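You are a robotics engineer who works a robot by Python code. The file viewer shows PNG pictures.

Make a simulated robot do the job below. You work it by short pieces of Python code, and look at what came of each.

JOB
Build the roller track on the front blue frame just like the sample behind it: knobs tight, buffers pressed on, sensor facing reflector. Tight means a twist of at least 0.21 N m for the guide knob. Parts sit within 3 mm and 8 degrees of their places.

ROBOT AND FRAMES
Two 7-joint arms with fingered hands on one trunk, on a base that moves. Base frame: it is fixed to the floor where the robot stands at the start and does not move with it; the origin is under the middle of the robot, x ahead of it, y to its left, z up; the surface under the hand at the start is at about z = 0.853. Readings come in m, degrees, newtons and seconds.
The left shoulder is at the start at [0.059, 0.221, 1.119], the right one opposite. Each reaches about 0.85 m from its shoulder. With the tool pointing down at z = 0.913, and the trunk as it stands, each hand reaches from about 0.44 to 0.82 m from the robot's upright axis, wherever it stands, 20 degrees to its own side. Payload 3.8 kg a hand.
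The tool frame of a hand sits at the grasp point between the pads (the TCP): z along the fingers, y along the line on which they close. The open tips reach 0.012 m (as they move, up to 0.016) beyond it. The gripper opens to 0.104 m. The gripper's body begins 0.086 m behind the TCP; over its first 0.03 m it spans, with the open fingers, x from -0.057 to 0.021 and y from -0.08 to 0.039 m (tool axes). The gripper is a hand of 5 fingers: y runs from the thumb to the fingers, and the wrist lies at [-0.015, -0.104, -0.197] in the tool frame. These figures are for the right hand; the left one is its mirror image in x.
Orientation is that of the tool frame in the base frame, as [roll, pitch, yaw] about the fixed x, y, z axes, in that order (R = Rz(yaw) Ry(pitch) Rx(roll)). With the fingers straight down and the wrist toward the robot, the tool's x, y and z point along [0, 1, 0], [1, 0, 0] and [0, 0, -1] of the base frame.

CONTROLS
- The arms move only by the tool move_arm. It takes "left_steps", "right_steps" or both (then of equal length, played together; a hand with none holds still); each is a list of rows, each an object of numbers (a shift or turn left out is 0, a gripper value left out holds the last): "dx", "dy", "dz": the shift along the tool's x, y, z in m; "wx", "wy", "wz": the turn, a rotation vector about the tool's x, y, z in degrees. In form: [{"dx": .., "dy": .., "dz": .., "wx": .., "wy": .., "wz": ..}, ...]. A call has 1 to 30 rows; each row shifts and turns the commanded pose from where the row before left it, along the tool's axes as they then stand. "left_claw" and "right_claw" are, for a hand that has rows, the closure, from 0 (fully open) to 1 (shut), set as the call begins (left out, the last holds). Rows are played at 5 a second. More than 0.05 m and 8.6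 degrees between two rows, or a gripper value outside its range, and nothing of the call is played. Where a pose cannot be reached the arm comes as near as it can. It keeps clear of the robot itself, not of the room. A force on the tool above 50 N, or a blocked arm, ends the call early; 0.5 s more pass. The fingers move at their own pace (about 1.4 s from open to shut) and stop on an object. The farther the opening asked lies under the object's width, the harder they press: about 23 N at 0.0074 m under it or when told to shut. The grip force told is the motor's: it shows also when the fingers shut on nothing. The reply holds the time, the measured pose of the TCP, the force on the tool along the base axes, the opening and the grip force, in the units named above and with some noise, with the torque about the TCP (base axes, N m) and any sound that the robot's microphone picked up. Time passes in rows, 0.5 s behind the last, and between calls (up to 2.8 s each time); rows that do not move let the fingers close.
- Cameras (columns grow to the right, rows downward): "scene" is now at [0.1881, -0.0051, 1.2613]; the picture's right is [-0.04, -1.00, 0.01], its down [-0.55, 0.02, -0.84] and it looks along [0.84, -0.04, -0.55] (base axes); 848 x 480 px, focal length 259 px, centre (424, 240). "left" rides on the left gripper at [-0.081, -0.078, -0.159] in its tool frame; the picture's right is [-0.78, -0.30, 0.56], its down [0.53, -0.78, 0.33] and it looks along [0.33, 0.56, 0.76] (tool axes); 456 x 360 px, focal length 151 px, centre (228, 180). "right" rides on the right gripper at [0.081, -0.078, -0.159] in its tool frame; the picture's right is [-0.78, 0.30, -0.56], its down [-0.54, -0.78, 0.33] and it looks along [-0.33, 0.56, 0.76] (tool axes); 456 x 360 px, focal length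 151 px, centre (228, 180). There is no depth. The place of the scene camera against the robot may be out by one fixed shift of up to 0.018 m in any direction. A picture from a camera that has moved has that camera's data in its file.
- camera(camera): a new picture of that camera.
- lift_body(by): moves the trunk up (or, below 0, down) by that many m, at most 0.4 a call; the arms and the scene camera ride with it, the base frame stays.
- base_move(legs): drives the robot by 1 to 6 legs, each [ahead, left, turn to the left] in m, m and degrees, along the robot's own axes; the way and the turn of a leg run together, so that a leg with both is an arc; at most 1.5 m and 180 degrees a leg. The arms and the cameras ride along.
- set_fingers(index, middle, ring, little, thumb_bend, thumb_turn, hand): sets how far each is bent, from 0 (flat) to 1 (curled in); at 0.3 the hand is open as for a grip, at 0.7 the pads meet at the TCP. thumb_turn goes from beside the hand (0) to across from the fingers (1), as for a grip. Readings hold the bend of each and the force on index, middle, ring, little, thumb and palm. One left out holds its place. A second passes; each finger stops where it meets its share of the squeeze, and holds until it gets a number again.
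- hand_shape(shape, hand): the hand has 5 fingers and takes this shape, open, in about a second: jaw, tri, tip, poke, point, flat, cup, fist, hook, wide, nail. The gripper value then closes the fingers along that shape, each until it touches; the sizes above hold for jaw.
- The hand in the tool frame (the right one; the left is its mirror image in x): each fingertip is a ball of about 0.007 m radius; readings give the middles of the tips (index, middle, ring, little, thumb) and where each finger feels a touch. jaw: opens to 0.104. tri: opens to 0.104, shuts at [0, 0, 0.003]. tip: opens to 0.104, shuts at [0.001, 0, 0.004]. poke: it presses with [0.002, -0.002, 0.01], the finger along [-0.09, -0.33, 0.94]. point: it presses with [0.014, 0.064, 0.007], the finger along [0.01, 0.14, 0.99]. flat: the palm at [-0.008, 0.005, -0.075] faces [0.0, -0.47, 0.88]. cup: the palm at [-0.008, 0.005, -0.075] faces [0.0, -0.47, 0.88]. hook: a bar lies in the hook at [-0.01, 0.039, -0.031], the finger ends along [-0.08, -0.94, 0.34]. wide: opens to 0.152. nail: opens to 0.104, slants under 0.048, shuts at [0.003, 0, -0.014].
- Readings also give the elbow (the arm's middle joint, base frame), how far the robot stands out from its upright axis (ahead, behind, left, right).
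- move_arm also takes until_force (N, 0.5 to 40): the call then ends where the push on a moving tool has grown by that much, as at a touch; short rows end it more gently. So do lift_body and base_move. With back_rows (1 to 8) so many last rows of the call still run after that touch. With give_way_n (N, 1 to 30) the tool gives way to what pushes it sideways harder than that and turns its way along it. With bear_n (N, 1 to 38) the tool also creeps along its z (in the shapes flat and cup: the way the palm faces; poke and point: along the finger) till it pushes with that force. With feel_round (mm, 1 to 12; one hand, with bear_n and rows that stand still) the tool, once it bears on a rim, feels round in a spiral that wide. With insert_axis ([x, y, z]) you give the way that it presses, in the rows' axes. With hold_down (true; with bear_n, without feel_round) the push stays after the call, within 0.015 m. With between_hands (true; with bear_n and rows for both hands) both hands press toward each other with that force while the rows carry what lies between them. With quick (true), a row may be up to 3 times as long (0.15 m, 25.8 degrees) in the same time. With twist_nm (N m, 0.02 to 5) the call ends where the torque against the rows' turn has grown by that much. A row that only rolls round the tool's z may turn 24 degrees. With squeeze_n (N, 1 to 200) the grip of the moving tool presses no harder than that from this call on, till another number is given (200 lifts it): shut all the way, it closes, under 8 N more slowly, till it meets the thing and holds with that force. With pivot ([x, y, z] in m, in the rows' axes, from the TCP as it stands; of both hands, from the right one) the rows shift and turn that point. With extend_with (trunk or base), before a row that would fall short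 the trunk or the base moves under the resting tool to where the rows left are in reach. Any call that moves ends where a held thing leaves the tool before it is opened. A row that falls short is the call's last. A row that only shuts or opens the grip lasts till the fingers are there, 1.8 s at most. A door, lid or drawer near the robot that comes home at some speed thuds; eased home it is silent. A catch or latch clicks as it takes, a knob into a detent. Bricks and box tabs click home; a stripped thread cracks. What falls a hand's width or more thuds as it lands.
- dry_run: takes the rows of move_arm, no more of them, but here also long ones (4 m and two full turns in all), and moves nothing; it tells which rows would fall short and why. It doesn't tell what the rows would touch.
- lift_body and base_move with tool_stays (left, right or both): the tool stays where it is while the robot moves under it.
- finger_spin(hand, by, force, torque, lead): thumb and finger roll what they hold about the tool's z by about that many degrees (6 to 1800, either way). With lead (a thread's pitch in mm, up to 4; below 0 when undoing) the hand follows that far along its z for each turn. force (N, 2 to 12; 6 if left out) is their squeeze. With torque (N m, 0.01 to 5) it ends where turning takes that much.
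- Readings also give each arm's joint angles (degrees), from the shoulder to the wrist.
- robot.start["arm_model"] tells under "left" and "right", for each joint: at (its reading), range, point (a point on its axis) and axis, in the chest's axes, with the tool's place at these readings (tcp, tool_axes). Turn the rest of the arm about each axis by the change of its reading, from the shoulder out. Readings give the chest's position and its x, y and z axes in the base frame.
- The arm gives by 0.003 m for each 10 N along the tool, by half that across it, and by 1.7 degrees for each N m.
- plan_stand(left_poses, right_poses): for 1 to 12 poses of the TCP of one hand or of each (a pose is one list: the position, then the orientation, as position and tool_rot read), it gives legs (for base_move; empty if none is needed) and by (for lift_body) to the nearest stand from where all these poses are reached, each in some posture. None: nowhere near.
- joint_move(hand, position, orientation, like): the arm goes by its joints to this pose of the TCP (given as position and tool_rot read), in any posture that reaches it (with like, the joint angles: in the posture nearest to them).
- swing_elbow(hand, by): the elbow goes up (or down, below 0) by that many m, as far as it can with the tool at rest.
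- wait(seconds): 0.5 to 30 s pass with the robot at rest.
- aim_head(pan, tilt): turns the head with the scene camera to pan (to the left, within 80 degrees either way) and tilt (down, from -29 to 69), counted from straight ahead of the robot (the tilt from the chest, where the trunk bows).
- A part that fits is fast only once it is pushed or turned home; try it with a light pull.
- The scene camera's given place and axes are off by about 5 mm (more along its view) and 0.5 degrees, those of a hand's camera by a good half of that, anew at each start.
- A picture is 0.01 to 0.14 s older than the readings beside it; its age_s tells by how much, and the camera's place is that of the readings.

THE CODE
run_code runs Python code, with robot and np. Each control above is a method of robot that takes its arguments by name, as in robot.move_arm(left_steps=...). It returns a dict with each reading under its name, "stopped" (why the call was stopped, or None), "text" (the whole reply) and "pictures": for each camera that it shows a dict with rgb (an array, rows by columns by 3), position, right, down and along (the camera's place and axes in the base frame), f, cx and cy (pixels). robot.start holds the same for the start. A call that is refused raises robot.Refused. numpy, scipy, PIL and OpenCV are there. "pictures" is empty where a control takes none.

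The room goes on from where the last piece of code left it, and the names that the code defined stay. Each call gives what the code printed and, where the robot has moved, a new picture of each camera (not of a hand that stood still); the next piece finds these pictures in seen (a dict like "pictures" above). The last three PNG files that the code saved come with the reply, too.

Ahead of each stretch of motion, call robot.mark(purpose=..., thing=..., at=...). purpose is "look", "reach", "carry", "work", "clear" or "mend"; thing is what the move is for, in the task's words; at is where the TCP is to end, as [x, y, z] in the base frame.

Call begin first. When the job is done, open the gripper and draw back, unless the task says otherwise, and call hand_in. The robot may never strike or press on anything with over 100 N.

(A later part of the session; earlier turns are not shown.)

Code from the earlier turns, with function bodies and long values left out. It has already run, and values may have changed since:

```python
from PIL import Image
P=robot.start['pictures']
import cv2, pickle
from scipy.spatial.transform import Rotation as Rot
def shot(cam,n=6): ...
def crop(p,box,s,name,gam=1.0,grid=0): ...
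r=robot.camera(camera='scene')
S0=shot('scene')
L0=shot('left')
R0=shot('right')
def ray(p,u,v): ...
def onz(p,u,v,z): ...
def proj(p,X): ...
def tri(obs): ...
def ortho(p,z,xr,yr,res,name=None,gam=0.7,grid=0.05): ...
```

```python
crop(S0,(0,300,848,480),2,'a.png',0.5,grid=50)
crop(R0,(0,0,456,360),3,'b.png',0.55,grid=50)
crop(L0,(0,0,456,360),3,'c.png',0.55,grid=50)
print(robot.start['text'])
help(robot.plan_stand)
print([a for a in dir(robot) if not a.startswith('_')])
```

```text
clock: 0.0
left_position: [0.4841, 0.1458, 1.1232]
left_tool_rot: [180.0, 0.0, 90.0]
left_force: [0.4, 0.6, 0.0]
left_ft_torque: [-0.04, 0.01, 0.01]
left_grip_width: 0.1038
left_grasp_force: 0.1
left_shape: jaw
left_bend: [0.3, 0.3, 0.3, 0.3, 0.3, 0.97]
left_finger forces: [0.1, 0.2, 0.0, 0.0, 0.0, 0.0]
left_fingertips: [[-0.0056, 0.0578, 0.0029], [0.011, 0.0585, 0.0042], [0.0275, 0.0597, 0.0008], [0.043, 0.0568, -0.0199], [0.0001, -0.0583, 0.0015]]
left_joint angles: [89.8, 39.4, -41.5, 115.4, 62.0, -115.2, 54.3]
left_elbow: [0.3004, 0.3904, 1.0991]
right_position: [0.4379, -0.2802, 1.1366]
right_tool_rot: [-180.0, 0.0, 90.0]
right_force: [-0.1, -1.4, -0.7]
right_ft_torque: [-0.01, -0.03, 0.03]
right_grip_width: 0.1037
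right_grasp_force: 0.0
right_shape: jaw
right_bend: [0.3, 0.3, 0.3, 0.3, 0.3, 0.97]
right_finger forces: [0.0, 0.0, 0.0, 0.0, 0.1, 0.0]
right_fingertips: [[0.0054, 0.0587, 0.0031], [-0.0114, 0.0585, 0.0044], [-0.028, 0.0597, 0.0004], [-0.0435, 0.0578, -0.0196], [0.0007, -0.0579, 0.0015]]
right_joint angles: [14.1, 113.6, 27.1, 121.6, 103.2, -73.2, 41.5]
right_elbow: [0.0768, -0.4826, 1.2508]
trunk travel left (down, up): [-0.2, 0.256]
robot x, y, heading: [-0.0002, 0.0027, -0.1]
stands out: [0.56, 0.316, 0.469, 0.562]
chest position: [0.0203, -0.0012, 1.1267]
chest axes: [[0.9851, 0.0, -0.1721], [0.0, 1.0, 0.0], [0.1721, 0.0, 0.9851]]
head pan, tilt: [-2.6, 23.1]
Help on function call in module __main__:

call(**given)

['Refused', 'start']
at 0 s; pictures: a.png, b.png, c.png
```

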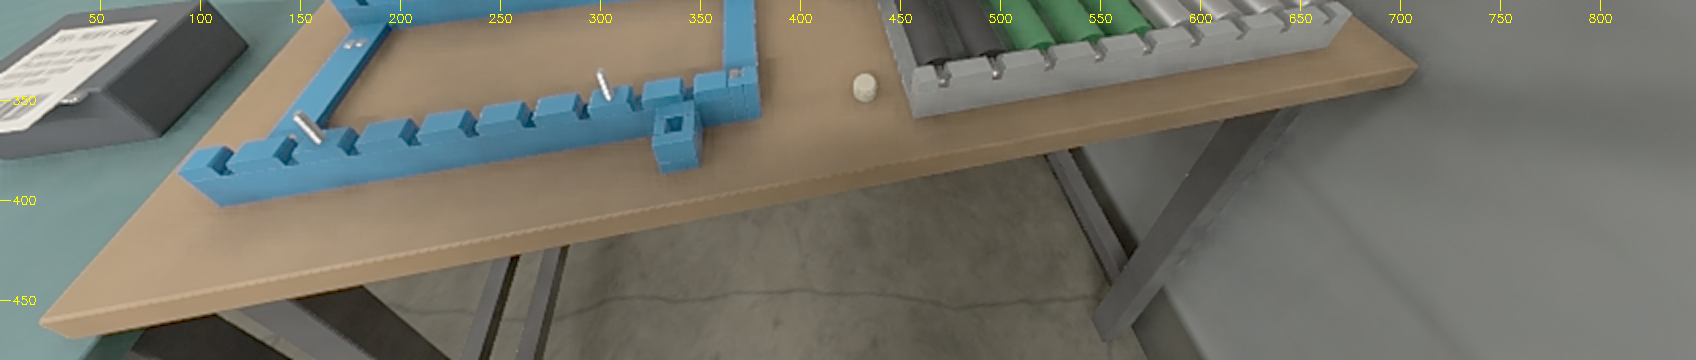

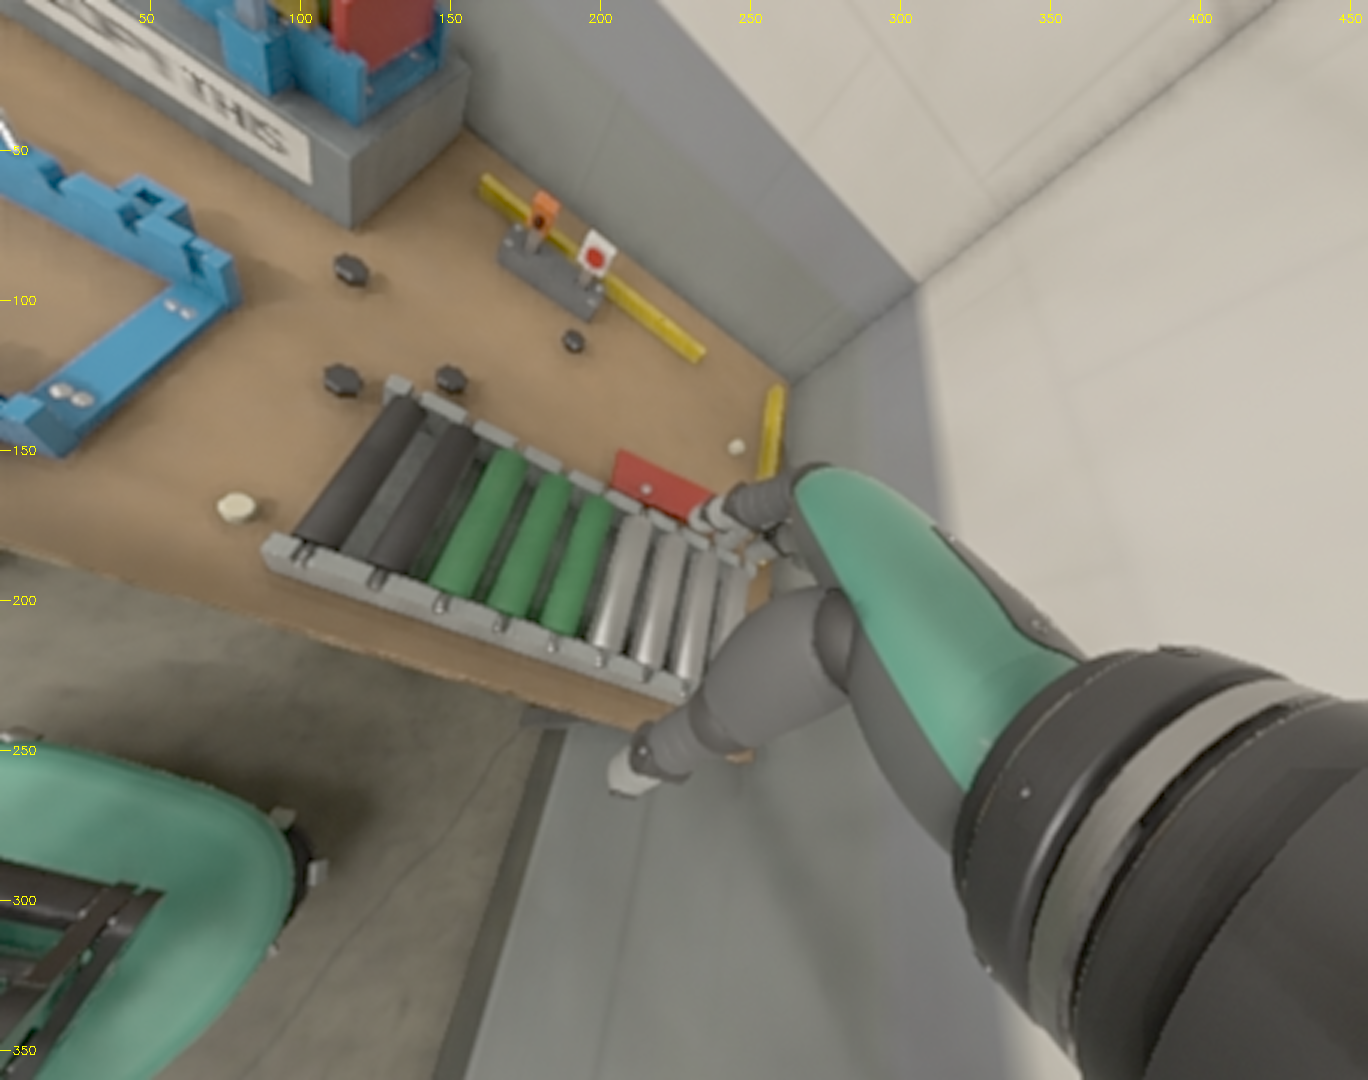

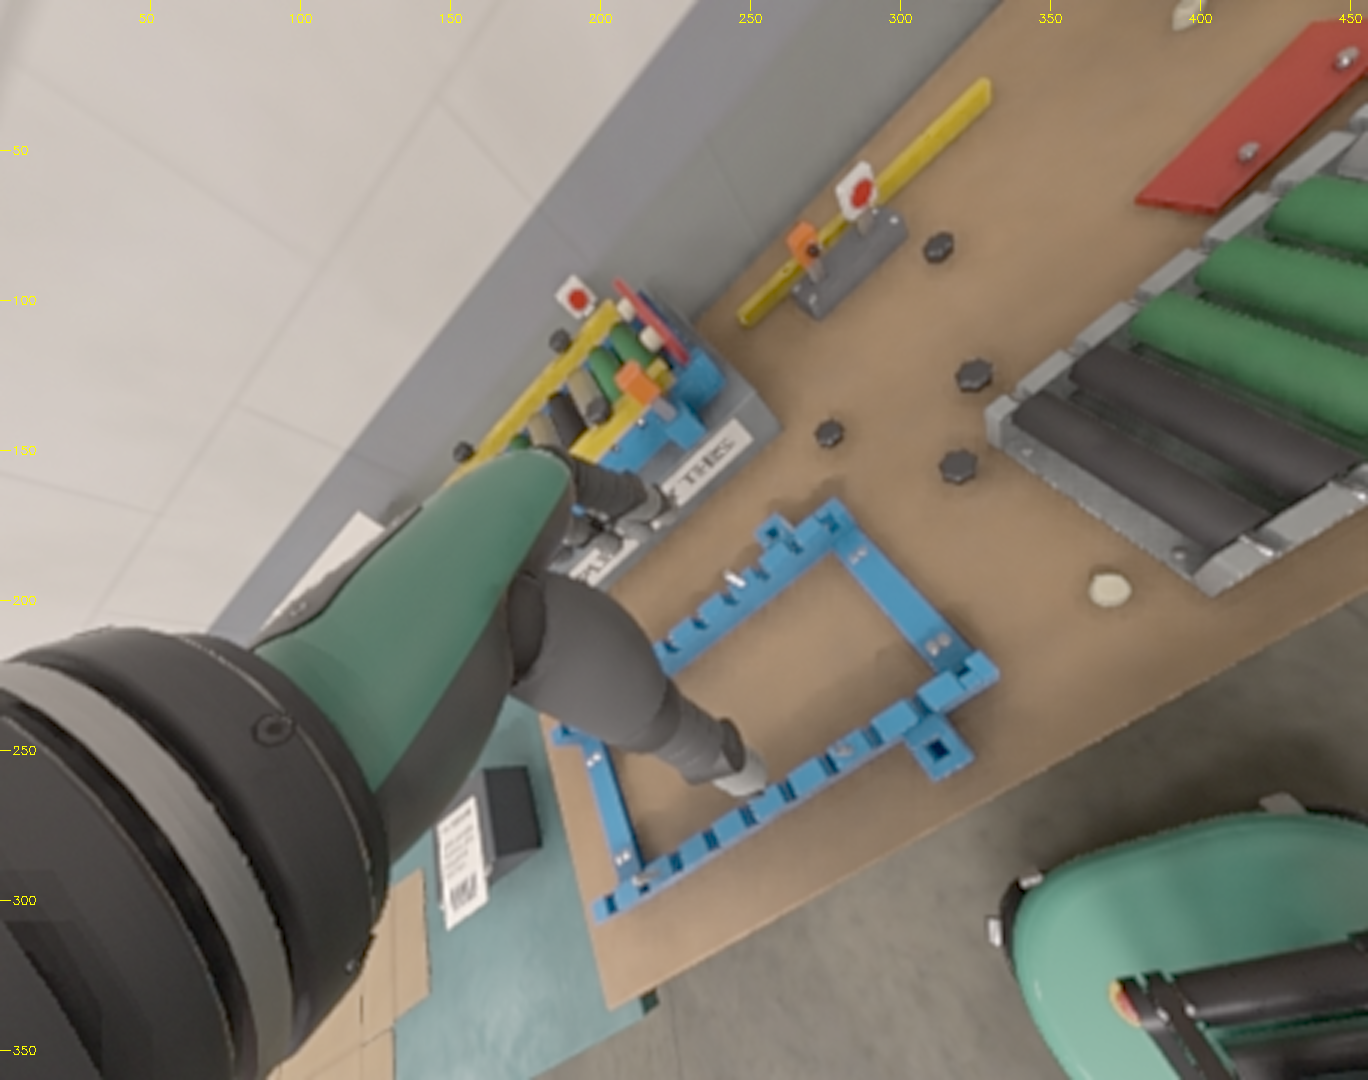

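```python
AM=robot.start['arm_model']
def rpy2R(r): return Rot.from_euler('xyz',r,degrees=True).as_matrix()
def R2rpy(R): return Rot.from_matrix(R).as_euler('xyz',degrees=True)
def rv(v): return Rot.from_rotvec(np.radians(np.array(v,float))).as_matrix()
def Rz(a): return rv([0,0,a])
def rodr(ax,th):
    x,y,z=ax; K=np.array([[0,-z,y],[z,0,-x],[-y,x,0]]); return np.eye(3)+np.sin(th)*K+(1-np.cos(th))*K@K
class Arm:
    def __init__(s,m):
        s.at=np.array(m['at']); s.rng=np.array(m['range']); s.pt=np.array(m['point']); s.ax=np.array(m['axis']); s.ax/=np.linalg.norm(s.ax,axis=1)[:,None]
        s.tcp=np.array(m['tcp']); s.R=Rot.from_matrix(np.array(m['tool_axes']).T).as_matrix()
    def fk(s,q):
        R=np.eye(3);t=np.zeros(3);pts=[];axs=[]
        for i in range(7):
            pts.append(R@s.pt[i]+t);axs.append(R@s.ax[i])
            Ri=rodr(s.ax[i],np.radians(q[i]-s.at[i])); ti=s.pt[i]-Ri@s.pt[i]
            t=R@ti+t;R=R@Ri
        return R@s.tcp+t,R@s.R,np.array(pts),np.array(axs)
ARM={h:Arm(AM[h]) for h in ('left','right')}
st=robot.start
Cp=np.array(st['chest position']);CR=np.array(st['chest axes']).T
for h in ARM:
    p,R,pts,axs=ARM[h].fk(st[h+'_joint angles'])
    print(h,Cp+CR@p,R2rpy(CR@R)); print(Cp+pts@CR.T)
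    print('in tool',(pts-p)@R, axs@R)
TH=7.7
U=np.array([np.cos(np.radians(TH)),np.sin(np.radians(TH)),0]);V=np.array([-U[1],U[0],0]);K=np.array([0,0,1.])
def W(u,v,z): return U*u+V*v+K*z
def T(p): return np.array([np.dot(p,U),np.dot(p,V),p[2]])
RD=rpy2R([180,0,90])
def Rtool(yaw,tilt=0,lean=0):
    # yaw: direction of tool y from bench 'ahead' (deg, + left); tilt: + raises the finger side; lean about tool y
    return Rz(TH+yaw)@RD@rv([-tilt,0,0])@rv([0,lean,0])
print(Rtool(-90,25))
def pose6(p,R): return [float(x) for x in list(p)+list(R2rpy(R))]
r=robot.plan_stand(left_poses=[pose6(W(0.52,-0.535,0.89),Rtool(-90)),pose6(W(0.535,0.36,0.89),Rtool(-90,25)),pose6(W(0.535,0.04,0.89),Rtool(-90,0))])
print(r)
r=robot.dry_run(left_steps=[dict(dx=-0.1,dy=0.05,dz=0.1,wz=90)])
print(r)
```

```text
left [0.4839 0.1447 1.1233] [-179.979    -0.0083   90.0509]
[[0.0594 0.1509 1.1201]
 [0.0594 0.2199 1.1201]
 [0.1261 0.2756 1.1082]
 [0.2978 0.3902 1.1001]
 [0.3424 0.3236 1.174 ]
 [0.3795 0.1596 1.3206]
 [0.4127 0.1597 1.2767]]
in tool [[ 0.0065 -0.4244  0.0034]
 [ 0.0755 -0.4244  0.0034]
 [ 0.1311 -0.3576  0.0153]
 [ 0.2456 -0.1859  0.0234]
 [ 0.1789 -0.1413 -0.0506]
 [ 0.015  -0.1045 -0.1972]
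 [ 0.015  -0.0713 -0.1533]] [[-1.     -0.0009 -0.0001]
 [-0.      0.175  -0.9846]
 [-0.6341 -0.7613 -0.1353]
 [-0.5792  0.3516  0.7355]
 [ 0.7348 -0.1654  0.6578]
 [-0.5835 -0.6486  0.4887]
 [-0.     -0.6018 -0.7986]]
right [ 0.4378 -0.281   1.1372] [179.981   -0.0168  90.1006]
[[ 0.0594 -0.1532  1.1201]
 [ 0.0594 -0.2223  1.1201]
 [ 0.0568 -0.3025  1.1551]
 [ 0.0762 -0.4845  1.251 ]
 [ 0.167  -0.438   1.2895]
 [ 0.3333 -0.2963  1.3344]
 [ 0.3663 -0.2962  1.2905]]
in tool [[ 0.1285 -0.3781  0.0171]
 [ 0.0594 -0.3782  0.0171]
 [-0.0208 -0.3809 -0.018 ]
 [-0.2028 -0.3618 -0.1139]
 [-0.1565 -0.271  -0.1524]
 [-0.015  -0.1044 -0.1972]
 [-0.015  -0.0714 -0.1533]] [[-1.     -0.0018 -0.0003]
 [ 0.0017 -0.9973  0.0731]
 [-0.9162 -0.0309 -0.3995]
 [ 0.3575 -0.5133 -0.7802]
 [ 0.6343  0.7466 -0.2006]
 [-0.749   0.5292 -0.3987]
 [-0.      0.6018  0.7987]]
[[ 0.991   0.1214  0.0566]
 [ 0.134  -0.8981 -0.4188]
 [ 0.      0.4226 -0.9063]]
{'stopped': None, 'text': 'legs: [[0.15, -0.075, 0.0], [0.0, 0.0, -15.0]]\nby: -0.1', 'legs': [[0.15, -0.075, 0.0], [0.0, 0.0, -15.0]], 'by': -0.1, 'pictures': {}}
{'stopped': None, 'text': 'every row is in reach\nleft fingertips at the last pose, as now bent (base frame): [[0.528, -0.012, 1.02], [0.545, -0.013, 1.019], [0.562, -0.014, 1.023], [0.577, -0.011, 1.042], [0.534, 0.105, 1.021]]', 'every row is in reach': '', 'left fingertips at the last pose, as now bent (base frame)': [[0.528, -0.012, 1.02], [0.545, -0.013, 1.019], [0.562, -0.014, 1.023], [0.577, -0.011, 1.042], [0.534, 0.105, 1.021]], 'pictures': {}}
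at 0 s; pictures: scene
```

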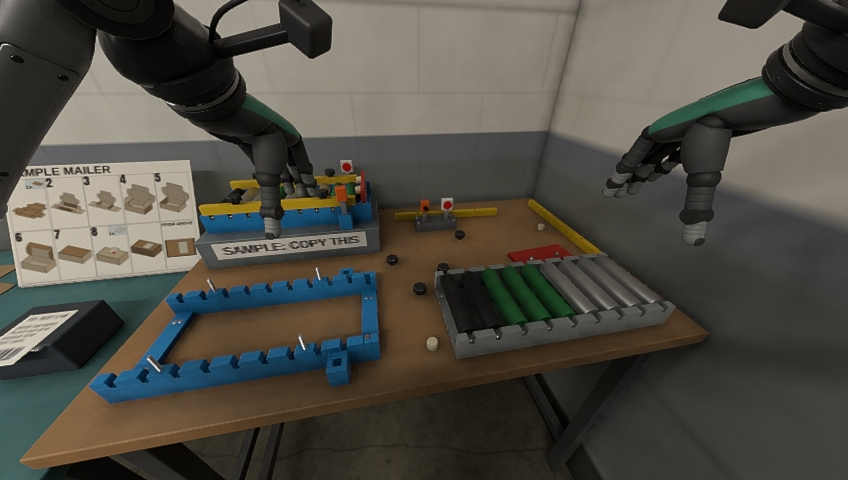

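```python
def ik(h,pc,Rc,q0,iters=60,center=0.0):
    A=ARM[h];q=np.array(q0,float);lo,hi=A.rng[:,0],A.rng[:,1]
    for it in range(iters):
        p,R,pts,axs=A.fk(q)
        e=np.r_[pc-p,0.3*Rot.from_matrix(Rc@R.T).as_rotvec()]
        J=np.r_[np.cross(axs,p-pts).T,0.3*axs.T]
        free=np.ones(7,bool)
        for k in range(3):
            Jf=J*free
            Ji=Jf.T@np.linalg.inv(Jf@Jf.T+1e-4*np.eye(6))
            dq=Ji@e
            if center:
                x=(q-(lo+hi)/2)/((hi-lo)/2)
                g=-center*x**5*free
                dq=dq+(np.diag(free*1.0)-Ji@Jf)@g
            m=np.abs(dq).max()
            if m>0.3: dq*=0.3/m
            qn=q+np.degrees(dq)
            bad=((qn<lo)&(q<=lo+1e-6))|((qn>hi)&(q>=hi-1e-6))
            if not (bad&free).any(): break
            free&=~bad
        q=np.clip(qn,lo,hi)
        if np.linalg.norm(e)<2e-4 and not center: break
    p,R,pts,axs=A.fk(q)
    err=np.linalg.norm(np.r_[pc-p,0.3*Rot.from_matrix(Rc@R.T).as_rotvec()])
    return q,err,pts
def chest_at(u,v,hd,dz=0):
    Rb=Rz(TH+hd); return W(u,v,0)+Rb@(Cp+[0,0.0012,dz]),Rb@CR
def solve(h,ch,p,R,q0=None,center=0.15):
    c,Rc=ch
    q0=ARM[h].at if q0 is None else q0
    q,err,pts=ik(h,Rc.T@(p-c),Rc.T@R,q0,center=center)
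    q,err,pts=ik(h,Rc.T@(p-c),Rc.T@R,q,iters=15)
    A=ARM[h];mar=np.minimum(q-A.rng[:,0],A.rng[:,1]-q).min()
    return q,err,mar,c+pts@Rc.T
import time
t0=time.time()
poses={'rackR':(W(0.52,-0.535,0.89),Rtool(-90)),'rackRup':(W(0.52,-0.535,0.97),Rtool(-90)),'rackL':(W(0.52,-0.15,0.89),Rtool(-90)),'rackLup':(W(0.52,-0.15,0.97),Rtool(-90)),
'f9':(W(0.535,0.04,0.89),Rtool(-90,0)),'f8':(W(0.535,0.08,0.89),Rtool(-90,25)),'f8up':(W(0.535,0.08,0.97),Rtool(-90,25)),'f1':(W(0.535,0.36,0.89),Rtool(-90,25)),'f1up':(W(0.535,0.36,0.97),Rtool(-90,25))}
for stand in [(0.1,-0.1,0,0),(0.15,-0.1,-15,0),(0.15,-0.1,-20,0),(0.15,-0.15,-10,0),(0.15,-0.1,-20,-0.05),(0.15,-0.1,-20,0.05)]:
    ch=chest_at(*stand);print(stand)
    for k,(p,R) in poses.items():
        q,err,mar,pts=solve('left',ch,p,R)
        print('  ',k,np.round(q),'err %.4f mar %.0f'%(err,mar),'elbow',T(pts[3]).round(2))
print(time.time()-t0)
```

```text
(0.1, -0.1, 0, 0)
   rackR [ 98. -23. -99.  48.  98. -43.  -7.] err 0.1416 mar 0 elbow [ 0.42 -0.02  1.11]
   rackRup [104. -23. -89.  53.  98. -48.  -9.] err 0.0923 mar 0 elbow [ 0.42 -0.02  1.14]
   rackL [ 73.  30. -67. 108.  83. -70. -20.] err 0.0000 mar 36 elbow [0.4  0.25 1.01]
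   rackLup [ 84.  30. -65. 108.  92. -74. -16.] err 0.0000 mar 36 elbow [0.42 0.24 1.06]
   f9 [ 60.  58. -48. 113.  99. -76. -44.] err 0.0000 mar 31 elbow [0.31 0.36 1.02]
   f8 [ 27.  53. -14. 105. 114. -79. -67.] err 0.0000 mar 36 elbow [0.24 0.35 0.96]
   f8up [ 36.  55. -12. 108. 118. -83. -57.] err 0.0000 mar 32 elbow [0.26 0.36 0.98]
   f1 [  52.   69.  -36.   54.  132. -108. -103.] err 0.0000 mar 7 elbow [0.26 0.39 1.05]
   f1up [  58.   71.  -32.   58.  133. -113.  -93.] err 0.0000 mar 2 elbow [0.26 0.39 1.07]
(0.15, -0.1, -15, 0)
   rackR [ 95. -23. -90.  47.  89. -51.  -7.] err 0.0018 mar 0 elbow [ 0.48 -0.1   1.1 ]
   rackRup [107. -23. -90.  47. 100. -55.  -6.] err 0.0023 mar 0 elbow [ 0.47 -0.1   1.15]
   rackL [ 61.  53. -56. 132.  77. -68.  -6.] err 0.0000 mar 12 elbow [0.48 0.27 1.01]
   rackLup [ 75.  53. -55. 132.  89. -73.  -1.] err 0.0000 mar 12 elbow [0.5  0.26 1.05]
   f9 [ 51. 101. -51. 136. 118. -50. -50.] err 0.0000 mar 8 elbow [0.33 0.38 1.16]
   f8 [ 102.  111. -109.  125.  145.  -57.  -89.] err 0.0000 mar 19 elbow [0.26 0.39 1.11]
   f8up [-15.  49.  45. 128. 120. -88. -54.] err 0.0000 mar 16 elbow [0.27 0.34 0.95]
   f1 [ 113.  111. -113.   73.  146. -103. -111.] err 0.0000 mar 12 elbow [0.26 0.39 1.09]
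   f1up [ -45.   65.   72.   76.  136. -115.  -92.] err 0.0000 mar 0 elbow [0.26 0.38 1.06]
(0.15, -0.1, -20, 0)
   rackR [ 89. -15. -80.  55.  75. -57.  -2.] err 0.0000 mar 8 elbow [ 0.5  -0.1   1.07]
   rackRup [ 99. -16. -78.  54.  83. -62.  -1.] err 0.0000 mar 7 elbow [ 0.5  -0.11  1.12]
   rackL [ 54.  61. -50. 136.  77. -67.  -4.] err 0.0000 mar 8 elbow [0.48 0.27 1.02]
   rackLup [ 70.  60. -49. 136.  89. -73.   0.] err 0.0000 mar 8 elbow [0.51 0.26 1.05]
   f9 [ 69. 109. -70. 139. 119. -50. -53.] err 0.0000 mar 5 elbow [0.33 0.37 1.17]
   f8 [ 108.  122. -113.  127.  140.  -62.  -87.] err 0.0000 mar 17 elbow [0.25 0.38 1.09]
   f8up [-22.  43.  55. 130. 121. -91. -54.] err 0.0000 mar 14 elbow [0.27 0.32 0.94]
   f1 [ 115.  119. -111.   73.  142. -107. -110.] err 0.0000 mar 8 elbow [0.27 0.38 1.08]
   f1up [ -59.   59.   81.   76.  139. -115.  -95.] err 0.0000 mar 0 elbow [0.27 0.38 1.07]
(0.15, -0.15, -10, 0)
   rackR [ 88. -18. -82.  60.  77. -57.  -4.] err 0.0000 mar 5 elbow [ 0.49 -0.11  1.07]
   rackRup [ 99. -18. -80.  59.  86. -61.  -3.] err 0.0000 mar 5 elbow [ 0.49 -0.11  1.12]
   rackL [ 58.  56. -53. 132.  82. -69. -14.] err 0.0000 mar 12 elbow [0.43 0.26 1.01]
   rackLup [ 72.  56. -52. 132.  94. -74.  -9.] err 0.0000 mar 12 elbow [0.46 0.25 1.05]
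   f9 [ 50.  99. -49. 130. 122. -56. -59.] err 0.0000 mar 14 elbow [0.3  0.35 1.15]
   f8 [  96.  105. -103.  117.  149.  -63.  -94.] err 0.0000 mar 15 elbow [0.25 0.35 1.12]
   f8up [-12.  54.  40. 120. 124. -90. -60.] err 0.0000 mar 24 elbow [0.25 0.31 0.97]
   f1 [  88.   96. -100.   56.  156. -108. -122.] err 0.0000 mar 7 elbow [0.3  0.35 1.11]
   f1up [  96.   99.  -90.   59.  150. -114. -108.] err 0.0000 mar 1 elbow [0.28 0.35 1.12]
(0.15, -0.1, -20, -0.05)
   rackR [ 95. -15. -79.  55.  79. -60.  -1.] err 0.0000 mar 8 elbow [ 0.5  -0.1   1.05]
   rackRup [105. -17. -77.  51.  88. -65.  -2.] err 0.0000 mar 6 elbow [ 0.5  -0.11  1.1 ]
   rackL [ 64.  60. -49. 136.  85. -71.  -1.] err 0.0000 mar 8 elbow [0.5  0.27 0.99]
   rackLup [ 81.  59. -50. 133.  97. -77.   3.] err 0.0000 mar 11 elbow [0.52 0.25 1.03]
   f9 [ 79. 110. -68. 139. 123. -59. -48.] err 0.0000 mar 5 elbow [0.32 0.38 1.11]
   f8 [-24.  40.  52. 129. 118. -90. -59.] err 0.0000 mar 15 elbow [0.26 0.32 0.89]
   f8up [-17.  48.  59. 129. 126. -92. -46.] err 0.0000 mar 15 elbow [0.3  0.33 0.9 ]
   f1 [ 111.  120. -101.   76.  144. -110. -104.] err 0.0000 mar 5 elbow [0.26 0.38 1.04]
   f1up [ -66.   60.   91.   78.  144. -115.  -90.] err 0.0072 mar 0 elbow [0.26 0.38 1.04]
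(0.15, -0.1, -20, 0.05)
   rackR [ 83. -16. -81.  52.  70. -54.  -4.] err 0.0000 mar 7 elbow [ 0.49 -0.1   1.09]
   rackRup [ 92. -15. -79.  55.  77. -59.  -1.] err 0.0000 mar 8 elbow [ 0.5  -0.1   1.14]
   rackL [ 47.  60. -52. 134.  70. -62.  -7.] err 0.0000 mar 10 elbow [0.47 0.28 1.05]
   rackLup [ 60.  61. -49. 137.  82. -69.  -2.] err 0.0000 mar 7 elbow [0.49 0.27 1.08]
   f9 [ 57. 107. -69. 136. 115. -41. -57.] err 0.0000 mar 8 elbow [0.35 0.37 1.22]
   f8 [ 105.  118. -120.  123.  142.  -56.  -96.] err 0.0000 mar 21 elbow [0.27 0.38 1.14]
   f8up [ 110.  123. -109.  128.  140.  -65.  -81.] err 0.0000 mar 16 elbow [0.24 0.38 1.14]
   f1 [ 122.  118. -122.   69.  140. -104. -116.] err 0.0000 mar 11 elbow [0.28 0.38 1.11]
   f1up [ 113.  120. -105.   75.  143. -108. -106.] err 0.0000 mar 7 elbow [0.26 0.38 1.14]
3.3284947872161865
at 0 s; pictures: none, as the robot has not moved
```

```python
poses={'r9':(W(0.52,-0.535,0.89),Rtool(-90)),'r9up':(W(0.52,-0.535,0.96),Rtool(-90)),'r7':(W(0.52,-0.44,0.89),Rtool(-90)),'r1':(W(0.52,-0.15,0.89),Rtool(-90)),
'f9':(W(0.535,0.04,0.89),Rtool(-90,-25)),'f9up':(W(0.535,0.04,0.96),Rtool(-90,-25)),'f5':(W(0.535,0.2,0.89),Rtool(-90,-25)),'f1':(W(0.535,0.36,0.89),Rtool(-90,-25)),'f1up':(W(0.535,0.36,0.96),Rtool(-90,-25))}
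for stand in [(0.12,-0.15,-15,0),(0.15,-0.15,-15,0),(0.1,-0.15,-20,0),(0.12,-0.12,-25,0),(0.12,-0.18,-10,0),(0.1,-0.2,-10,0)]:
    ch=chest_at(*stand);print(stand)
    for k,(p,R) in poses.items():
        q,err,mar,pts=solve('left',ch,p,R)
        print('  ',k,np.round(q),'err %.4f mar %.0f'%(err,mar),'elbow',T(pts[3]).round(2))
```

```text
(0.12, -0.15, -15, 0)
   r9 [ 87. -12. -79.  60.  76. -59.  -6.] err 0.0000 mar 11 elbow [ 0.48 -0.11  1.06]
   r9up [ 96. -12. -78.  60.  83. -63.  -5.] err 0.0000 mar 11 elbow [ 0.48 -0.11  1.11]
   r7 [ 81.   8. -75.  88.  70. -64.   0.] err 0.0000 mar 31 elbow [ 0.51 -0.01  1.03]
   r1 [ 53.  62. -46. 130.  85. -68. -17.] err 0.0000 mar 14 elbow [0.42 0.25 1.02]
   f9 [ 48.  85. -38. 130.  93. -83. -32.] err 0.0000 mar 14 elbow [0.35 0.32 1.1 ]
   f9up [ 64.  83. -41. 129. 102. -92. -30.] err 0.0000 mar 15 elbow [0.36 0.31 1.11]
   f5 [ 59. 112. -59. 122. 110. -71. -66.] err 0.0000 mar 22 elbow [0.25 0.33 1.19]
   f1 [ 70. 115. -73.  98. 113. -79. -94.] err 0.0000 mar 32 elbow [0.23 0.34 1.18]
   f1up [ 68. 117. -62.  97. 116. -88. -92.] err 0.0000 mar 27 elbow [0.22 0.33 1.19]
(0.15, -0.15, -15, 0)
   r9 [ 87. -11. -80.  67.  73. -59.   1.] err 0.0000 mar 12 elbow [ 0.51 -0.1   1.06]
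   r9up [ 96. -11. -79.  67.  81. -62.   2.] err 0.0000 mar 12 elbow [ 0.51 -0.11  1.11]
   r7 [ 81.   8. -76.  93.  68. -65.   6.] err 0.0000 mar 31 elbow [ 0.54 -0.01  1.03]
   r1 [ 51.  64. -46. 136.  83. -67. -13.] err 0.0000 mar 8 elbow [0.44 0.26 1.02]
   f9 [ 36.  91. -28. 137.  95. -77. -30.] err 0.0000 mar 7 elbow [0.37 0.32 1.13]
   f9up [ 48.  89. -25. 135. 104. -89. -28.] err 0.0000 mar 9 elbow [0.37 0.32 1.12]
   f5 [ 65. 117. -66. 128. 109. -70. -66.] err 0.0000 mar 16 elbow [0.25 0.33 1.19]
   f1 [ 75. 120. -78. 104. 112. -78. -94.] err 0.0000 mar 27 elbow [0.23 0.33 1.18]
   f1up [ 74. 122. -67. 102. 115. -88. -93.] err 0.0000 mar 25 elbow [0.22 0.33 1.19]
(0.1, -0.15, -20, 0)
   r9 [ 86.  -5. -76.  63.  74. -60.  -6.] err 0.0000 mar 18 elbow [ 0.48 -0.11  1.06]
   r9up [ 94.  -5. -75.  63.  80. -65.  -4.] err 0.0000 mar 18 elbow [ 0.48 -0.11  1.1 ]
   r7 [ 79.  14. -71.  90.  70. -65.  -0.] err 0.0000 mar 37 elbow [ 0.51 -0.01  1.03]
   r1 [ 46.  68. -39. 130.  88. -66. -19.] err 0.0000 mar 14 elbow [0.41 0.25 1.03]
   f9 [ 34.  97. -28. 130.  99. -73. -35.] err 0.0000 mar 14 elbow [0.35 0.31 1.15]
   f9up [ 35.  98. -16. 128. 108. -83. -34.] err 0.0000 mar 16 elbow [0.34 0.31 1.16]
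   f5 [ 66. 116. -67. 120. 110. -71. -68.] err 0.0000 mar 24 elbow [0.25 0.32 1.19]
   f1 [ 75. 118. -79.  95. 113. -79. -95.] err 0.0000 mar 29 elbow [0.23 0.33 1.17]
   f1up [ 73. 120. -67.  94. 115. -89. -94.] err 0.0000 mar 26 elbow [0.22 0.32 1.19]
(0.12, -0.12, -25, 0)
   r9 [ 86.  -3. -75.  65.  71. -60.  -0.] err 0.0000 mar 20 elbow [ 0.51 -0.1   1.06]
   r9up [ 94.  -3. -74.  65.  77. -65.   1.] err 0.0000 mar 20 elbow [ 0.51 -0.11  1.1 ]
   r7 [ 79.  16. -71.  92.  66. -66.   6.] err 0.0000 mar 39 elbow [ 0.54 -0.01  1.03]
   r1 [ 42.  72. -36. 136.  84. -62. -11.] err 0.0000 mar 8 elbow [0.45 0.27 1.04]
   f9 [ 41. 107. -38. 137. 102. -66. -30.] err 0.0000 mar 7 elbow [0.37 0.32 1.19]
   f9up [ 48. 107. -30. 136. 112. -76. -30.] err 0.0000 mar 8 elbow [0.36 0.32 1.19]
   f5 [ 75. 126. -76. 129. 108. -71. -64.] err 0.0000 mar 15 elbow [0.26 0.34 1.19]
   f1 [ 82. 130. -85. 105. 111. -79. -93.] err 0.0000 mar 17 elbow [0.23 0.34 1.17]
   f1up [ 82. 131. -74. 104. 114. -89. -91.] err 0.0000 mar 16 elbow [0.22 0.34 1.18]
(0.12, -0.18, -10, 0)
   r9 [ 87. -12. -80.  64.  77. -59.  -7.] err 0.0000 mar 11 elbow [ 0.47 -0.11  1.06]
   r9up [ 96. -12. -78.  63.  85. -63.  -6.] err 0.0000 mar 11 elbow [ 0.48 -0.11  1.11]
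   r7 [ 81.   7. -75.  89.  72. -64.  -3.] err 0.0000 mar 30 elbow [ 0.49 -0.01  1.03]
   r1 [ 55.  60. -48. 128.  88. -69. -23.] err 0.0000 mar 16 elbow [0.39 0.24 1.02]
   f9 [ 57.  80. -46. 126.  93. -85. -37.] err 0.0000 mar 18 elbow [0.33 0.3  1.09]
   f9up [ 74.  80. -52. 125. 101. -94. -35.] err 0.0000 mar 19 elbow [0.34 0.29 1.1 ]
   f5 [ 48. 106. -48. 116. 110. -73. -69.] err 0.0000 mar 28 elbow [0.24 0.31 1.18]
   f1 [ 61. 107. -63.  91. 113. -80. -97.] err 0.0000 mar 35 elbow [0.23 0.32 1.17]
   f1up [ 56. 109. -50.  89. 115. -89. -95.] err 0.0000 mar 26 elbow [0.23 0.31 1.19]
(0.1, -0.2, -10, 0)
   r9 [ 86.  -9. -78.  65.  78. -60. -10.] err 0.0000 mar 14 elbow [ 0.46 -0.11  1.06]
   r9up [ 95.  -9. -77.  65.  84. -64.  -8.] err 0.0000 mar 14 elbow [ 0.46 -0.11  1.1 ]
   r7 [ 80.  10. -73.  89.  74. -65.  -6.] err 0.0000 mar 33 elbow [ 0.47 -0.02  1.03]
   r1 [ 54.  61. -45. 124.  91. -70. -28.] err 0.0000 mar 20 elbow [0.36 0.23 1.02]
   f9 [ 57.  80. -46. 122.  93. -86. -42.] err 0.0000 mar 22 elbow [0.31 0.28 1.09]
   f9up [ 74.  80. -52. 120. 101. -94. -39.] err 0.0000 mar 21 elbow [0.32 0.27 1.1 ]
   f5 [ 45. 104. -44. 109. 110. -75. -73.] err 0.0000 mar 35 elbow [0.24 0.29 1.17]
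   f1 [  55.  102.  -56.   82.  112.  -83. -100.] err 0.0000 mar 32 elbow [0.23 0.3  1.16]
   f1up [ 49. 105. -41.  81. 113. -92. -98.] err 0.0000 mar 23 elbow [0.23 0.29 1.18]
at 0 s; pictures: none, as the robot has not moved
```

```python
poses={'r9':(W(0.52,-0.535,0.89),Rtool(-90)),'r9up':(W(0.52,-0.535,0.96),Rtool(-90)),'r7':(W(0.52,-0.44,0.89),Rtool(-90)),'r1':(W(0.52,-0.15,0.89),Rtool(-90)),'r1up':(W(0.52,-0.15,0.96),Rtool(-90)),
'f9':(W(0.535,0.04,0.89),Rtool(-90,-25)),'f9up':(W(0.535,0.04,0.96),Rtool(-90,-25)),'f5':(W(0.535,0.2,0.89),Rtool(-90,-25)),'f1':(W(0.535,0.36,0.89),Rtool(-90,-25)),'f1up':(W(0.535,0.36,0.96),Rtool(-90,-25))}
for stand in [(0.1,0.1,15,0),(0.1,0.1,15,0.08),(0.1,0.15,10,0.08),(0.08,0.08,20,0.08),(0.12,0.12,10,0.12)]:
    ch=chest_at(*stand);print(stand)
    q=None
    for k,(p,R) in poses.items():
        q,err,mar,pts=solve('right',ch,p,R,q)
        print('  ',k,np.round(q),'err %.4f mar %.0f'%(err,mar),'elbow',T(pts[3]).round(2))
print(robot.plan_stand(right_poses=[pose6(*v) for v in poses.values()])['text'])
```

```text
(0.1, 0.1, 15, 0)
   r9 [ -25.   52.   60.  101.   24. -102.   70.] err 0.0000 mar 13 elbow [ 0.2  -0.36  0.98]
   r9up [ -30.   59.   69.  100.   30. -108.   69.] err 0.0000 mar 7 elbow [ 0.21 -0.37  1.02]
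   r7 [ -36.   55.   58.  117.   32. -109.   88.] err 0.0000 mar 6 elbow [ 0.19 -0.37  1.  ]
   r1 [-17. 128.  14. 134.  91. -90. 163.] err 0.0000 mar 9 elbow [ 0.38 -0.29  1.27]
   r1up [ -2. 132.  12. 134. 102. -93. 155.] err 0.0000 mar 10 elbow [ 0.34 -0.28  1.31]
   f9 [-35. 138.  40. 125. 108. -72. 169.] err 0.0000 mar 3 elbow [ 0.43 -0.23  1.27]
   f9up [-24. 138.  41. 124. 117. -78. 164.] err 0.0000 mar 8 elbow [ 0.4  -0.24  1.3 ]
   f5 [-66. 147.  74. 107. 101. -86. 172.] err 0.0516 mar 0 elbow [ 0.5  -0.16  1.18]
   f1 [-66. 147.  76. 108. 101. -74. 172.] err 0.1733 mar 0 elbow [ 0.5  -0.16  1.18]
   f1up [-66. 147.  84. 107. 103. -82. 172.] err 0.1686 mar 0 elbow [ 0.49 -0.16  1.18]
(0.1, 0.1, 15, 0.08)
   r9 [-14.  41.  51.  97.  11. -95.  66.] err 0.0000 mar 20 elbow [ 0.21 -0.32  1.01]
   r9up [ -22.   50.   58.  100.   21. -101.   69.] err 0.0000 mar 14 elbow [ 0.2  -0.35  1.05]
   r7 [ -26.   45.   45.  113.   19. -103.   86.] err 0.0000 mar 12 elbow [ 0.18 -0.34  1.03]
   r1 [  76.   75.  -87.  130.   60. -114.  160.] err 0.0000 mar 1 elbow [ 0.38 -0.34  1.16]
   r1up [ 119.   77. -118.  134.   74. -115.  160.] err 0.0000 mar 0 elbow [ 0.38 -0.34  1.22]
   f9 [ 81.  56. -85. 123.  73. -98. 172.] err 0.0000 mar 0 elbow [ 0.45 -0.27  1.14]
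   f9up [  81.   55.  -73.  125.   80. -109.  172.] err 0.0001 mar 0 elbow [ 0.45 -0.27  1.15]
   f5 [  65.   20.  -66.   99.   57. -115.  172.] err 0.0090 mar 0 elbow [ 0.46 -0.11  1.05]
   f1 [  79.  -11.  -77.   60.   62. -105.  172.] err 0.0000 mar 0 elbow [0.45 0.05 1.11]
   f1up [  81.  -12.  -68.   63.   60. -115.  172.] err 0.0003 mar 0 elbow [0.45 0.05 1.12]
(0.1, 0.15, 10, 0.08)
   r9 [ -6.  50.  43.  85.  14. -89.  65.] err 0.0000 mar 26 elbow [ 0.21 -0.29  1.03]
   r9up [-16.  59.  49.  89.  25. -95.  68.] err 0.0000 mar 20 elbow [ 0.21 -0.32  1.07]
   r7 [-23.  55.  39. 104.  24. -96.  86.] err 0.0000 mar 19 elbow [ 0.18 -0.31  1.06]
   r1 [  68.   76.  -78.  128.   55. -112.  150.] err 0.0000 mar 3 elbow [ 0.33 -0.32  1.15]
   r1up [ 108.   79. -107.  131.   67. -115.  150.] err 0.0000 mar 0 elbow [ 0.33 -0.32  1.2 ]
   f9 [ 85.  58. -89. 122.  74. -96. 165.] err 0.0000 mar 7 elbow [ 0.41 -0.26  1.15]
   f9up [104.  59. -97. 125.  86. -97. 166.] err 0.0000 mar 6 elbow [ 0.41 -0.26  1.21]
   f5 [  68.   24.  -71.  104.   61. -113.  172.] err 0.0000 mar 0 elbow [ 0.45 -0.11  1.06]
   f1 [  78.   -7.  -78.   69.   62. -107.  172.] err 0.0000 mar 0 elbow [0.45 0.05 1.1 ]
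   f1up [  82.   -8.  -71.   71.   64. -115.  172.] err 0.0028 mar 0 elbow [0.46 0.06 1.12]
(0.08, 0.08, 20, 0.08)
   r9 [-16.  38.  56.  98.  10. -96.  66.] err 0.0000 mar 19 elbow [ 0.21 -0.32  1.  ]
   r9up [ -22.   46.   63.  102.   18. -103.   67.] err 0.0000 mar 12 elbow [ 0.21 -0.35  1.04]
   r7 [ -24.   39.   48.  114.   14. -105.   83.] err 0.0000 mar 10 elbow [ 0.18 -0.33  1.01]
   r1 [-35. 123.  17. 129.  81. -87. 171.] err 0.0000 mar 1 elbow [ 0.42 -0.29  1.3 ]
   r1up [-16. 127.  10. 133.  91. -89. 165.] err 0.0000 mar 7 elbow [ 0.39 -0.29  1.35]
   f9 [-39. 147.  27. 121. 105. -55. 172.] err 0.0023 mar 0 elbow [ 0.46 -0.18  1.34]
   f9up [-34. 137.  36. 123. 107. -71. 170.] err 0.0000 mar 2 elbow [ 0.44 -0.22  1.34]
   f5 [-66. 147.  62. 104.  99. -74. 172.] err 0.0560 mar 0 elbow [ 0.5  -0.15  1.25]
   f1 [-66. 147.  66. 105. 100. -66. 172.] err 0.1759 mar 0 elbow [ 0.5  -0.15  1.25]
   f1up [-66. 147.  74. 104. 102. -74. 172.] err 0.1623 mar 0 elbow [ 0.5  -0.15  1.26]
(0.12, 0.12, 10, 0.12)
   r9 [ -7.  40.  44.  92.   8. -88.  65.] err 0.0000 mar 27 elbow [ 0.21 -0.29  1.03]
   r9up [-13.  48.  48.  97.  17. -96.  67.] err 0.0000 mar 19 elbow [ 0.21 -0.33  1.07]
   r7 [-16.  40.  36. 109.  10. -98.  80.] err 0.0000 mar 17 elbow [ 0.18 -0.3   1.04]
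   r1 [   4.  -14.    7.  127.  -54. -109.   67.] err 0.0000 mar 6 elbow [ 0.2  -0.02  0.95]
   r1up [  13.  -19.    8.  133.  -65. -114.   53.] err 0.0000 mar 1 elbow [0.24 0.01 0.96]
   f9 [   6.  -23.   -5.  122.  -40. -115.   85.] err 0.0171 mar 0 elbow [0.21 0.03 0.97]
   f9up [   5.  -23.   -9.  130.  -43. -115.   83.] err 0.0624 mar 0 elbow [0.2  0.03 0.97]
   f5 [  14.  -23.  -24.  102.  -33. -115.  113.] err 0.0333 mar 0 elbow [0.24 0.04 0.98]
   f1 [  62.  -17.  -65.   61.   37. -110.  164.] err 0.0000 mar 5 elbow [0.42 0.06 1.08]
   f1up [  76.  -14.  -71.   66.   56. -113.  172.] err 0.0000 mar 0 elbow [0.45 0.05 1.14]
legs: [[0.15, 0.225, 0.0]]
by: 0.0
at 0 s; pictures: scene
```

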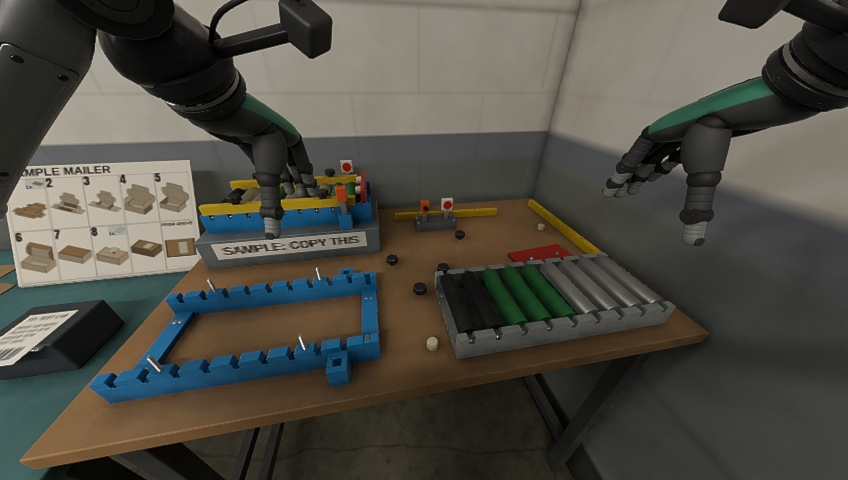

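```python
print('wall floor',[T(onz(R0,u/3,v/3,0)) for u,v in [(545,735),(440,1070)]])
print('wall top of baseboard',[T(onz(R0,u/3,v/3,0.1)) for u,v in [(567,735),(465,1070)]])
print('leg foot',T(onz(S0,1105/2,300+342/2,0)),T(onz(S0,1095/2,300+318/2,0)), T(onz(S0,1128/2,300+322/2,0)))
for z in (0.2,0.3,0.4):
    print(z,'base',[onz(R0,u/3,v/3,z).round(3) for u,v in [(20,735),(285,815),(325,872),(275,950),(150,1075)]],[onz(L0,u/3,v/3,z).round(3) for u,v in [(1280,800),(1030,880),(993,930),(1070,1075)]])
print(tri([(R0,20/3,738/3),(L0,1280/3,802/3)]))
print('table corners',[T(onz(S0,u/2,300+v/2,0.853)) for u,v in [(40,322),(1418,66)]])
print('room corner',tri([(R0,917/3,287/3),(S0,550,131)]))
X,_=tri([(R0,917/3,287/3),(S0,550,131)]);print(T(X))
print([T(onz(p,u,v,0.853)) for p,u,v in [(R0,790/3,385/3),(S0,532,198),(L0,610/3,1008/3)]])
def rows_abs(p0,R0_,poses):
    rows=[];p,R=np.array(p0),R0_
    for pn,Rn in poses:
        d=R.T@(pn-p);w=np.degrees(Rot.from_matrix(R.T@Rn).as_rotvec())
        rows.append(dict(dx=float(d[0]),dy=float(d[1]),dz=float(d[2]),wx=float(w[0]),wy=float(w[1]),wz=float(w[2])))
        p,R=pn,Rn
    return rows
from scipy.spatial.transform import Slerp
def path(p0,R0_,wps,step=0.035,astep=7.0,blend=0.04,n=None,ease=True):
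    # poses along a polyline with rounded corners; wps list of (p,R)
    P=[np.array(p0,float)]+[np.array(w[0],float) for w in wps];Rs=[R0_]+[w[1] for w in wps]
    L=[max(np.linalg.norm(P[i+1]-P[i])/step,np.degrees(Rot.from_matrix(Rs[i].T@Rs[i+1]).magnitude())/astep,1e-3) for i in range(len(P)-1)]
    S=np.r_[0,np.cumsum(L)];sl=Slerp(S,Rot.from_matrix(np.array(Rs)));P=np.array(P)
    lin=lambda s:np.array([np.interp(s,S,P[:,k]) for k in range(3)])
    def pos(s):
        for i in range(1,len(S)-1):
            d0=np.linalg.norm(P[i]-P[i-1]);d1=np.linalg.norm(P[i+1]-P[i])
            if d0<1e-6 or d1<1e-6: continue
            a=L[i-1]*min(0.5,blend/d0);b=L[i]*min(0.5,blend/d1)
            if S[i]-a<s<S[i]+b:
                t=(s-S[i]+a)/(a+b)
                return (1-t)**2*lin(S[i]-a)+2*t*(1-t)*P[i]+t*t*lin(S[i]+b)
        return lin(s)
    if n is None: n=int(np.ceil(S[-1]))+(2 if ease and S[-1]>2 else 0)
    n=max(n,1)
    w=np.ones(n)
    if ease and n>=5: w[0]=0.45;w[1]=0.85;w[-1]=0.35;w[-2]=0.75
    ss=np.cumsum(w)/w.sum()*S[-1];ss=np.minimum(ss,S[-1])
    return [(pos(s),sl(s).as_matrix()) for s in ss]
last=robot.start
def cur(h,r=None):
    r=r or last
    return np.array(r[h+'_position']),rpy2R(r[h+'_tool_rot'])
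p,R=cur('right')
ps=path(p,R,[(np.array([0.33,-0.30,0.98]),R),(np.array([0.27,-0.27,0.80]),R),(np.array([0.25,-0.26,0.62]),R)])
print(len(ps),robot.dry_run(right_steps=rows_abs(p,R,ps))['text'])
q=ARM['right'].at;ch=(Cp,CR)
for pp,RR in ps:
    q,err,mar,pts=solve('right',ch,pp,RR,q,center=0.03);print(pp,q.round(),round(err,4),pts[3].round(2))
```

```text
wall floor [array([ 0.4346, -0.6563,  0.    ]), array([-0.1865, -0.664 ,  0.    ])]
wall top of baseboard [array([ 0.4395, -0.679 ,  0.1   ]), array([-0.1481, -0.6775,  0.1   ])]
leg foot [ 0.4364 -0.5788 -0.    ] [ 0.4728 -0.5809  0.    ] [ 0.4559 -0.6405  0.    ]
0.2 base [array([0.226, 0.165, 0.2  ]), array([ 0.228, -0.181,  0.2  ]), array([ 0.173, -0.284,  0.2  ]), array([ 0.071, -0.282,  0.2  ]), array([-0.069, -0.23 ,  0.2  ])] [array([ 0.229, -0.178,  0.2  ]), array([0.218, 0.174, 0.2  ]), array([0.17 , 0.267, 0.2  ]), array([0.001, 0.268, 0.2  ])]
0.3 base [array([0.238, 0.132, 0.3  ]), array([ 0.24 , -0.183,  0.3  ]), array([ 0.191, -0.276,  0.3  ]), array([ 0.098, -0.274,  0.3  ]), array([-0.029, -0.227,  0.3  ])] [array([ 0.245, -0.155,  0.3  ]), array([0.235, 0.164, 0.3  ]), array([0.192, 0.248, 0.3  ]), array([0.039, 0.25 , 0.3  ])]
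0.4 base [array([0.25 , 0.098, 0.4  ]), array([ 0.252, -0.184,  0.4  ]), array([ 0.208, -0.268,  0.4  ]), array([ 0.124, -0.267,  0.4  ]), array([ 0.01 , -0.225,  0.4  ])] [array([ 0.262, -0.133,  0.4  ]), array([0.253, 0.154, 0.4  ]), array([0.214, 0.23 , 0.4  ]), array([0.076, 0.231, 0.4  ])]
(array([ 0.3134, -0.0398,  0.8069]), [array([ 9.5, -7.3]), array([7.9, 8.9])])
table corners [array([0.3918, 0.4381, 0.853 ]), array([ 0.398 , -0.6169,  0.853 ])]
room corner (array([ 1.1852, -0.5143,  1.083 ]), [array([-0.2,  0.4]), array([-0.2, -0.5])])
[ 1.1056 -0.6684  1.083 ]
[array([ 1.0445, -0.6284,  0.853 ]), array([ 1.0278, -0.6118,  0.853 ]), array([0.3877, 0.446 , 0.853 ])]
19 right hand would fall short: row 5, 6, 7, 8, 9, 10, 11, 12, 13, 14, 15, 16, 17, 18, 19 (row 5: joint 4 at its end (1 is at the shoulder); short by 0.017 m and 0.0 degrees; another posture of the arm reaches the last pose; with extend_with the robot looks for a place from which the rows are in reach)
right fingertips at the last pose, as now bent (base frame): [[0.308, -0.254, 0.617], [0.309, -0.271, 0.616], [0.309, -0.288, 0.62], [0.307, -0.303, 0.639], [0.191, -0.26, 0.618]]
[ 0.4297 -0.2817  1.1246] [ 16. 110.  25. 125. 101. -74.  43.] 0.0 [ 0.07 -0.49  1.24]
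[ 0.4141 -0.2846  1.102 ] [ 23. 104.  19. 130.  96. -77.  45.] 0.0 [ 0.07 -0.5   1.2 ]
[ 0.3958 -0.2879  1.0755] [ 29.  87.  15. 136.  86. -90.  45.] 0.0 [ 0.09 -0.51  1.12]
[ 0.3775 -0.2913  1.0489] [ 13.  76.  31. 142.  80. -97.  43.] 0.0 [ 0.09 -0.51  1.06]
[ 0.3591 -0.2947  1.0223] [   7.   69.   35.  144.   76. -100.   40.] 0.0115 [ 0.08 -0.5   1.03]
[ 0.3415 -0.2973  0.9954] [   8.   60.   33.  144.   71. -105.   34.] 0.0307 [ 0.08 -0.48  0.99]
[ 0.327  -0.2968  0.9671] [   5.   52.   33.  144.   66. -106.   28.] 0.0474 [ 0.07 -0.46  0.95]
[ 0.3157 -0.2929  0.9372] [  -0.   46.   33.  144.   61. -104.   23.] 0.061 [ 0.05 -0.44  0.93]
[ 0.3056 -0.2878  0.9068] [ -7.  41.  32. 144.  56. -99.  18.] 0.071 [ 0.02 -0.43  0.91]
[ 0.2955 -0.2827  0.8764] [-15.  37.  32. 144.  51. -91.  14.] 0.0772 [-0.01 -0.41  0.91]
[ 0.2853 -0.2777  0.8459] [-25.  33.  30. 144.  47. -81.  11.] 0.0787 [-0.05 -0.39  0.91]
[ 0.2759 -0.2729  0.8153] [-34.  30.  27. 144.  40. -70.   9.] 0.074 [-0.09 -0.38  0.93]
[ 0.269  -0.2695  0.784 ] [-42.  27.  22. 144.  32. -59.  10.] 0.0612 [-0.12 -0.36  0.94]
[ 0.2647 -0.2673  0.752 ] [-46.  22.  17. 144.  23. -53.   9.] 0.0412 [-0.15 -0.34  0.95]
[ 0.2611 -0.2655  0.7198] [-48.  17.  13. 144.  16. -50.   8.] 0.0171 [-0.16 -0.31  0.95]
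[ 0.2575 -0.2638  0.6876] [-50.  14.  10. 142.  12. -46.   6.] 0.0 [-0.17 -0.3   0.95]
[ 0.2539 -0.262   0.6554] [-48.  13.   8. 136.  10. -42.   6.] 0.0 [-0.17 -0.29  0.95]
[ 0.2513 -0.2606  0.6313] [-47.  13.   6. 132.   9. -38.   6.] 0.0 [-0.16 -0.29  0.94]
[ 0.25 -0.26  0.62] [-46.  13.   6. 130.   8. -37.   7.] 0.0 [-0.16 -0.29  0.94]
at 0 s; pictures: scene
```

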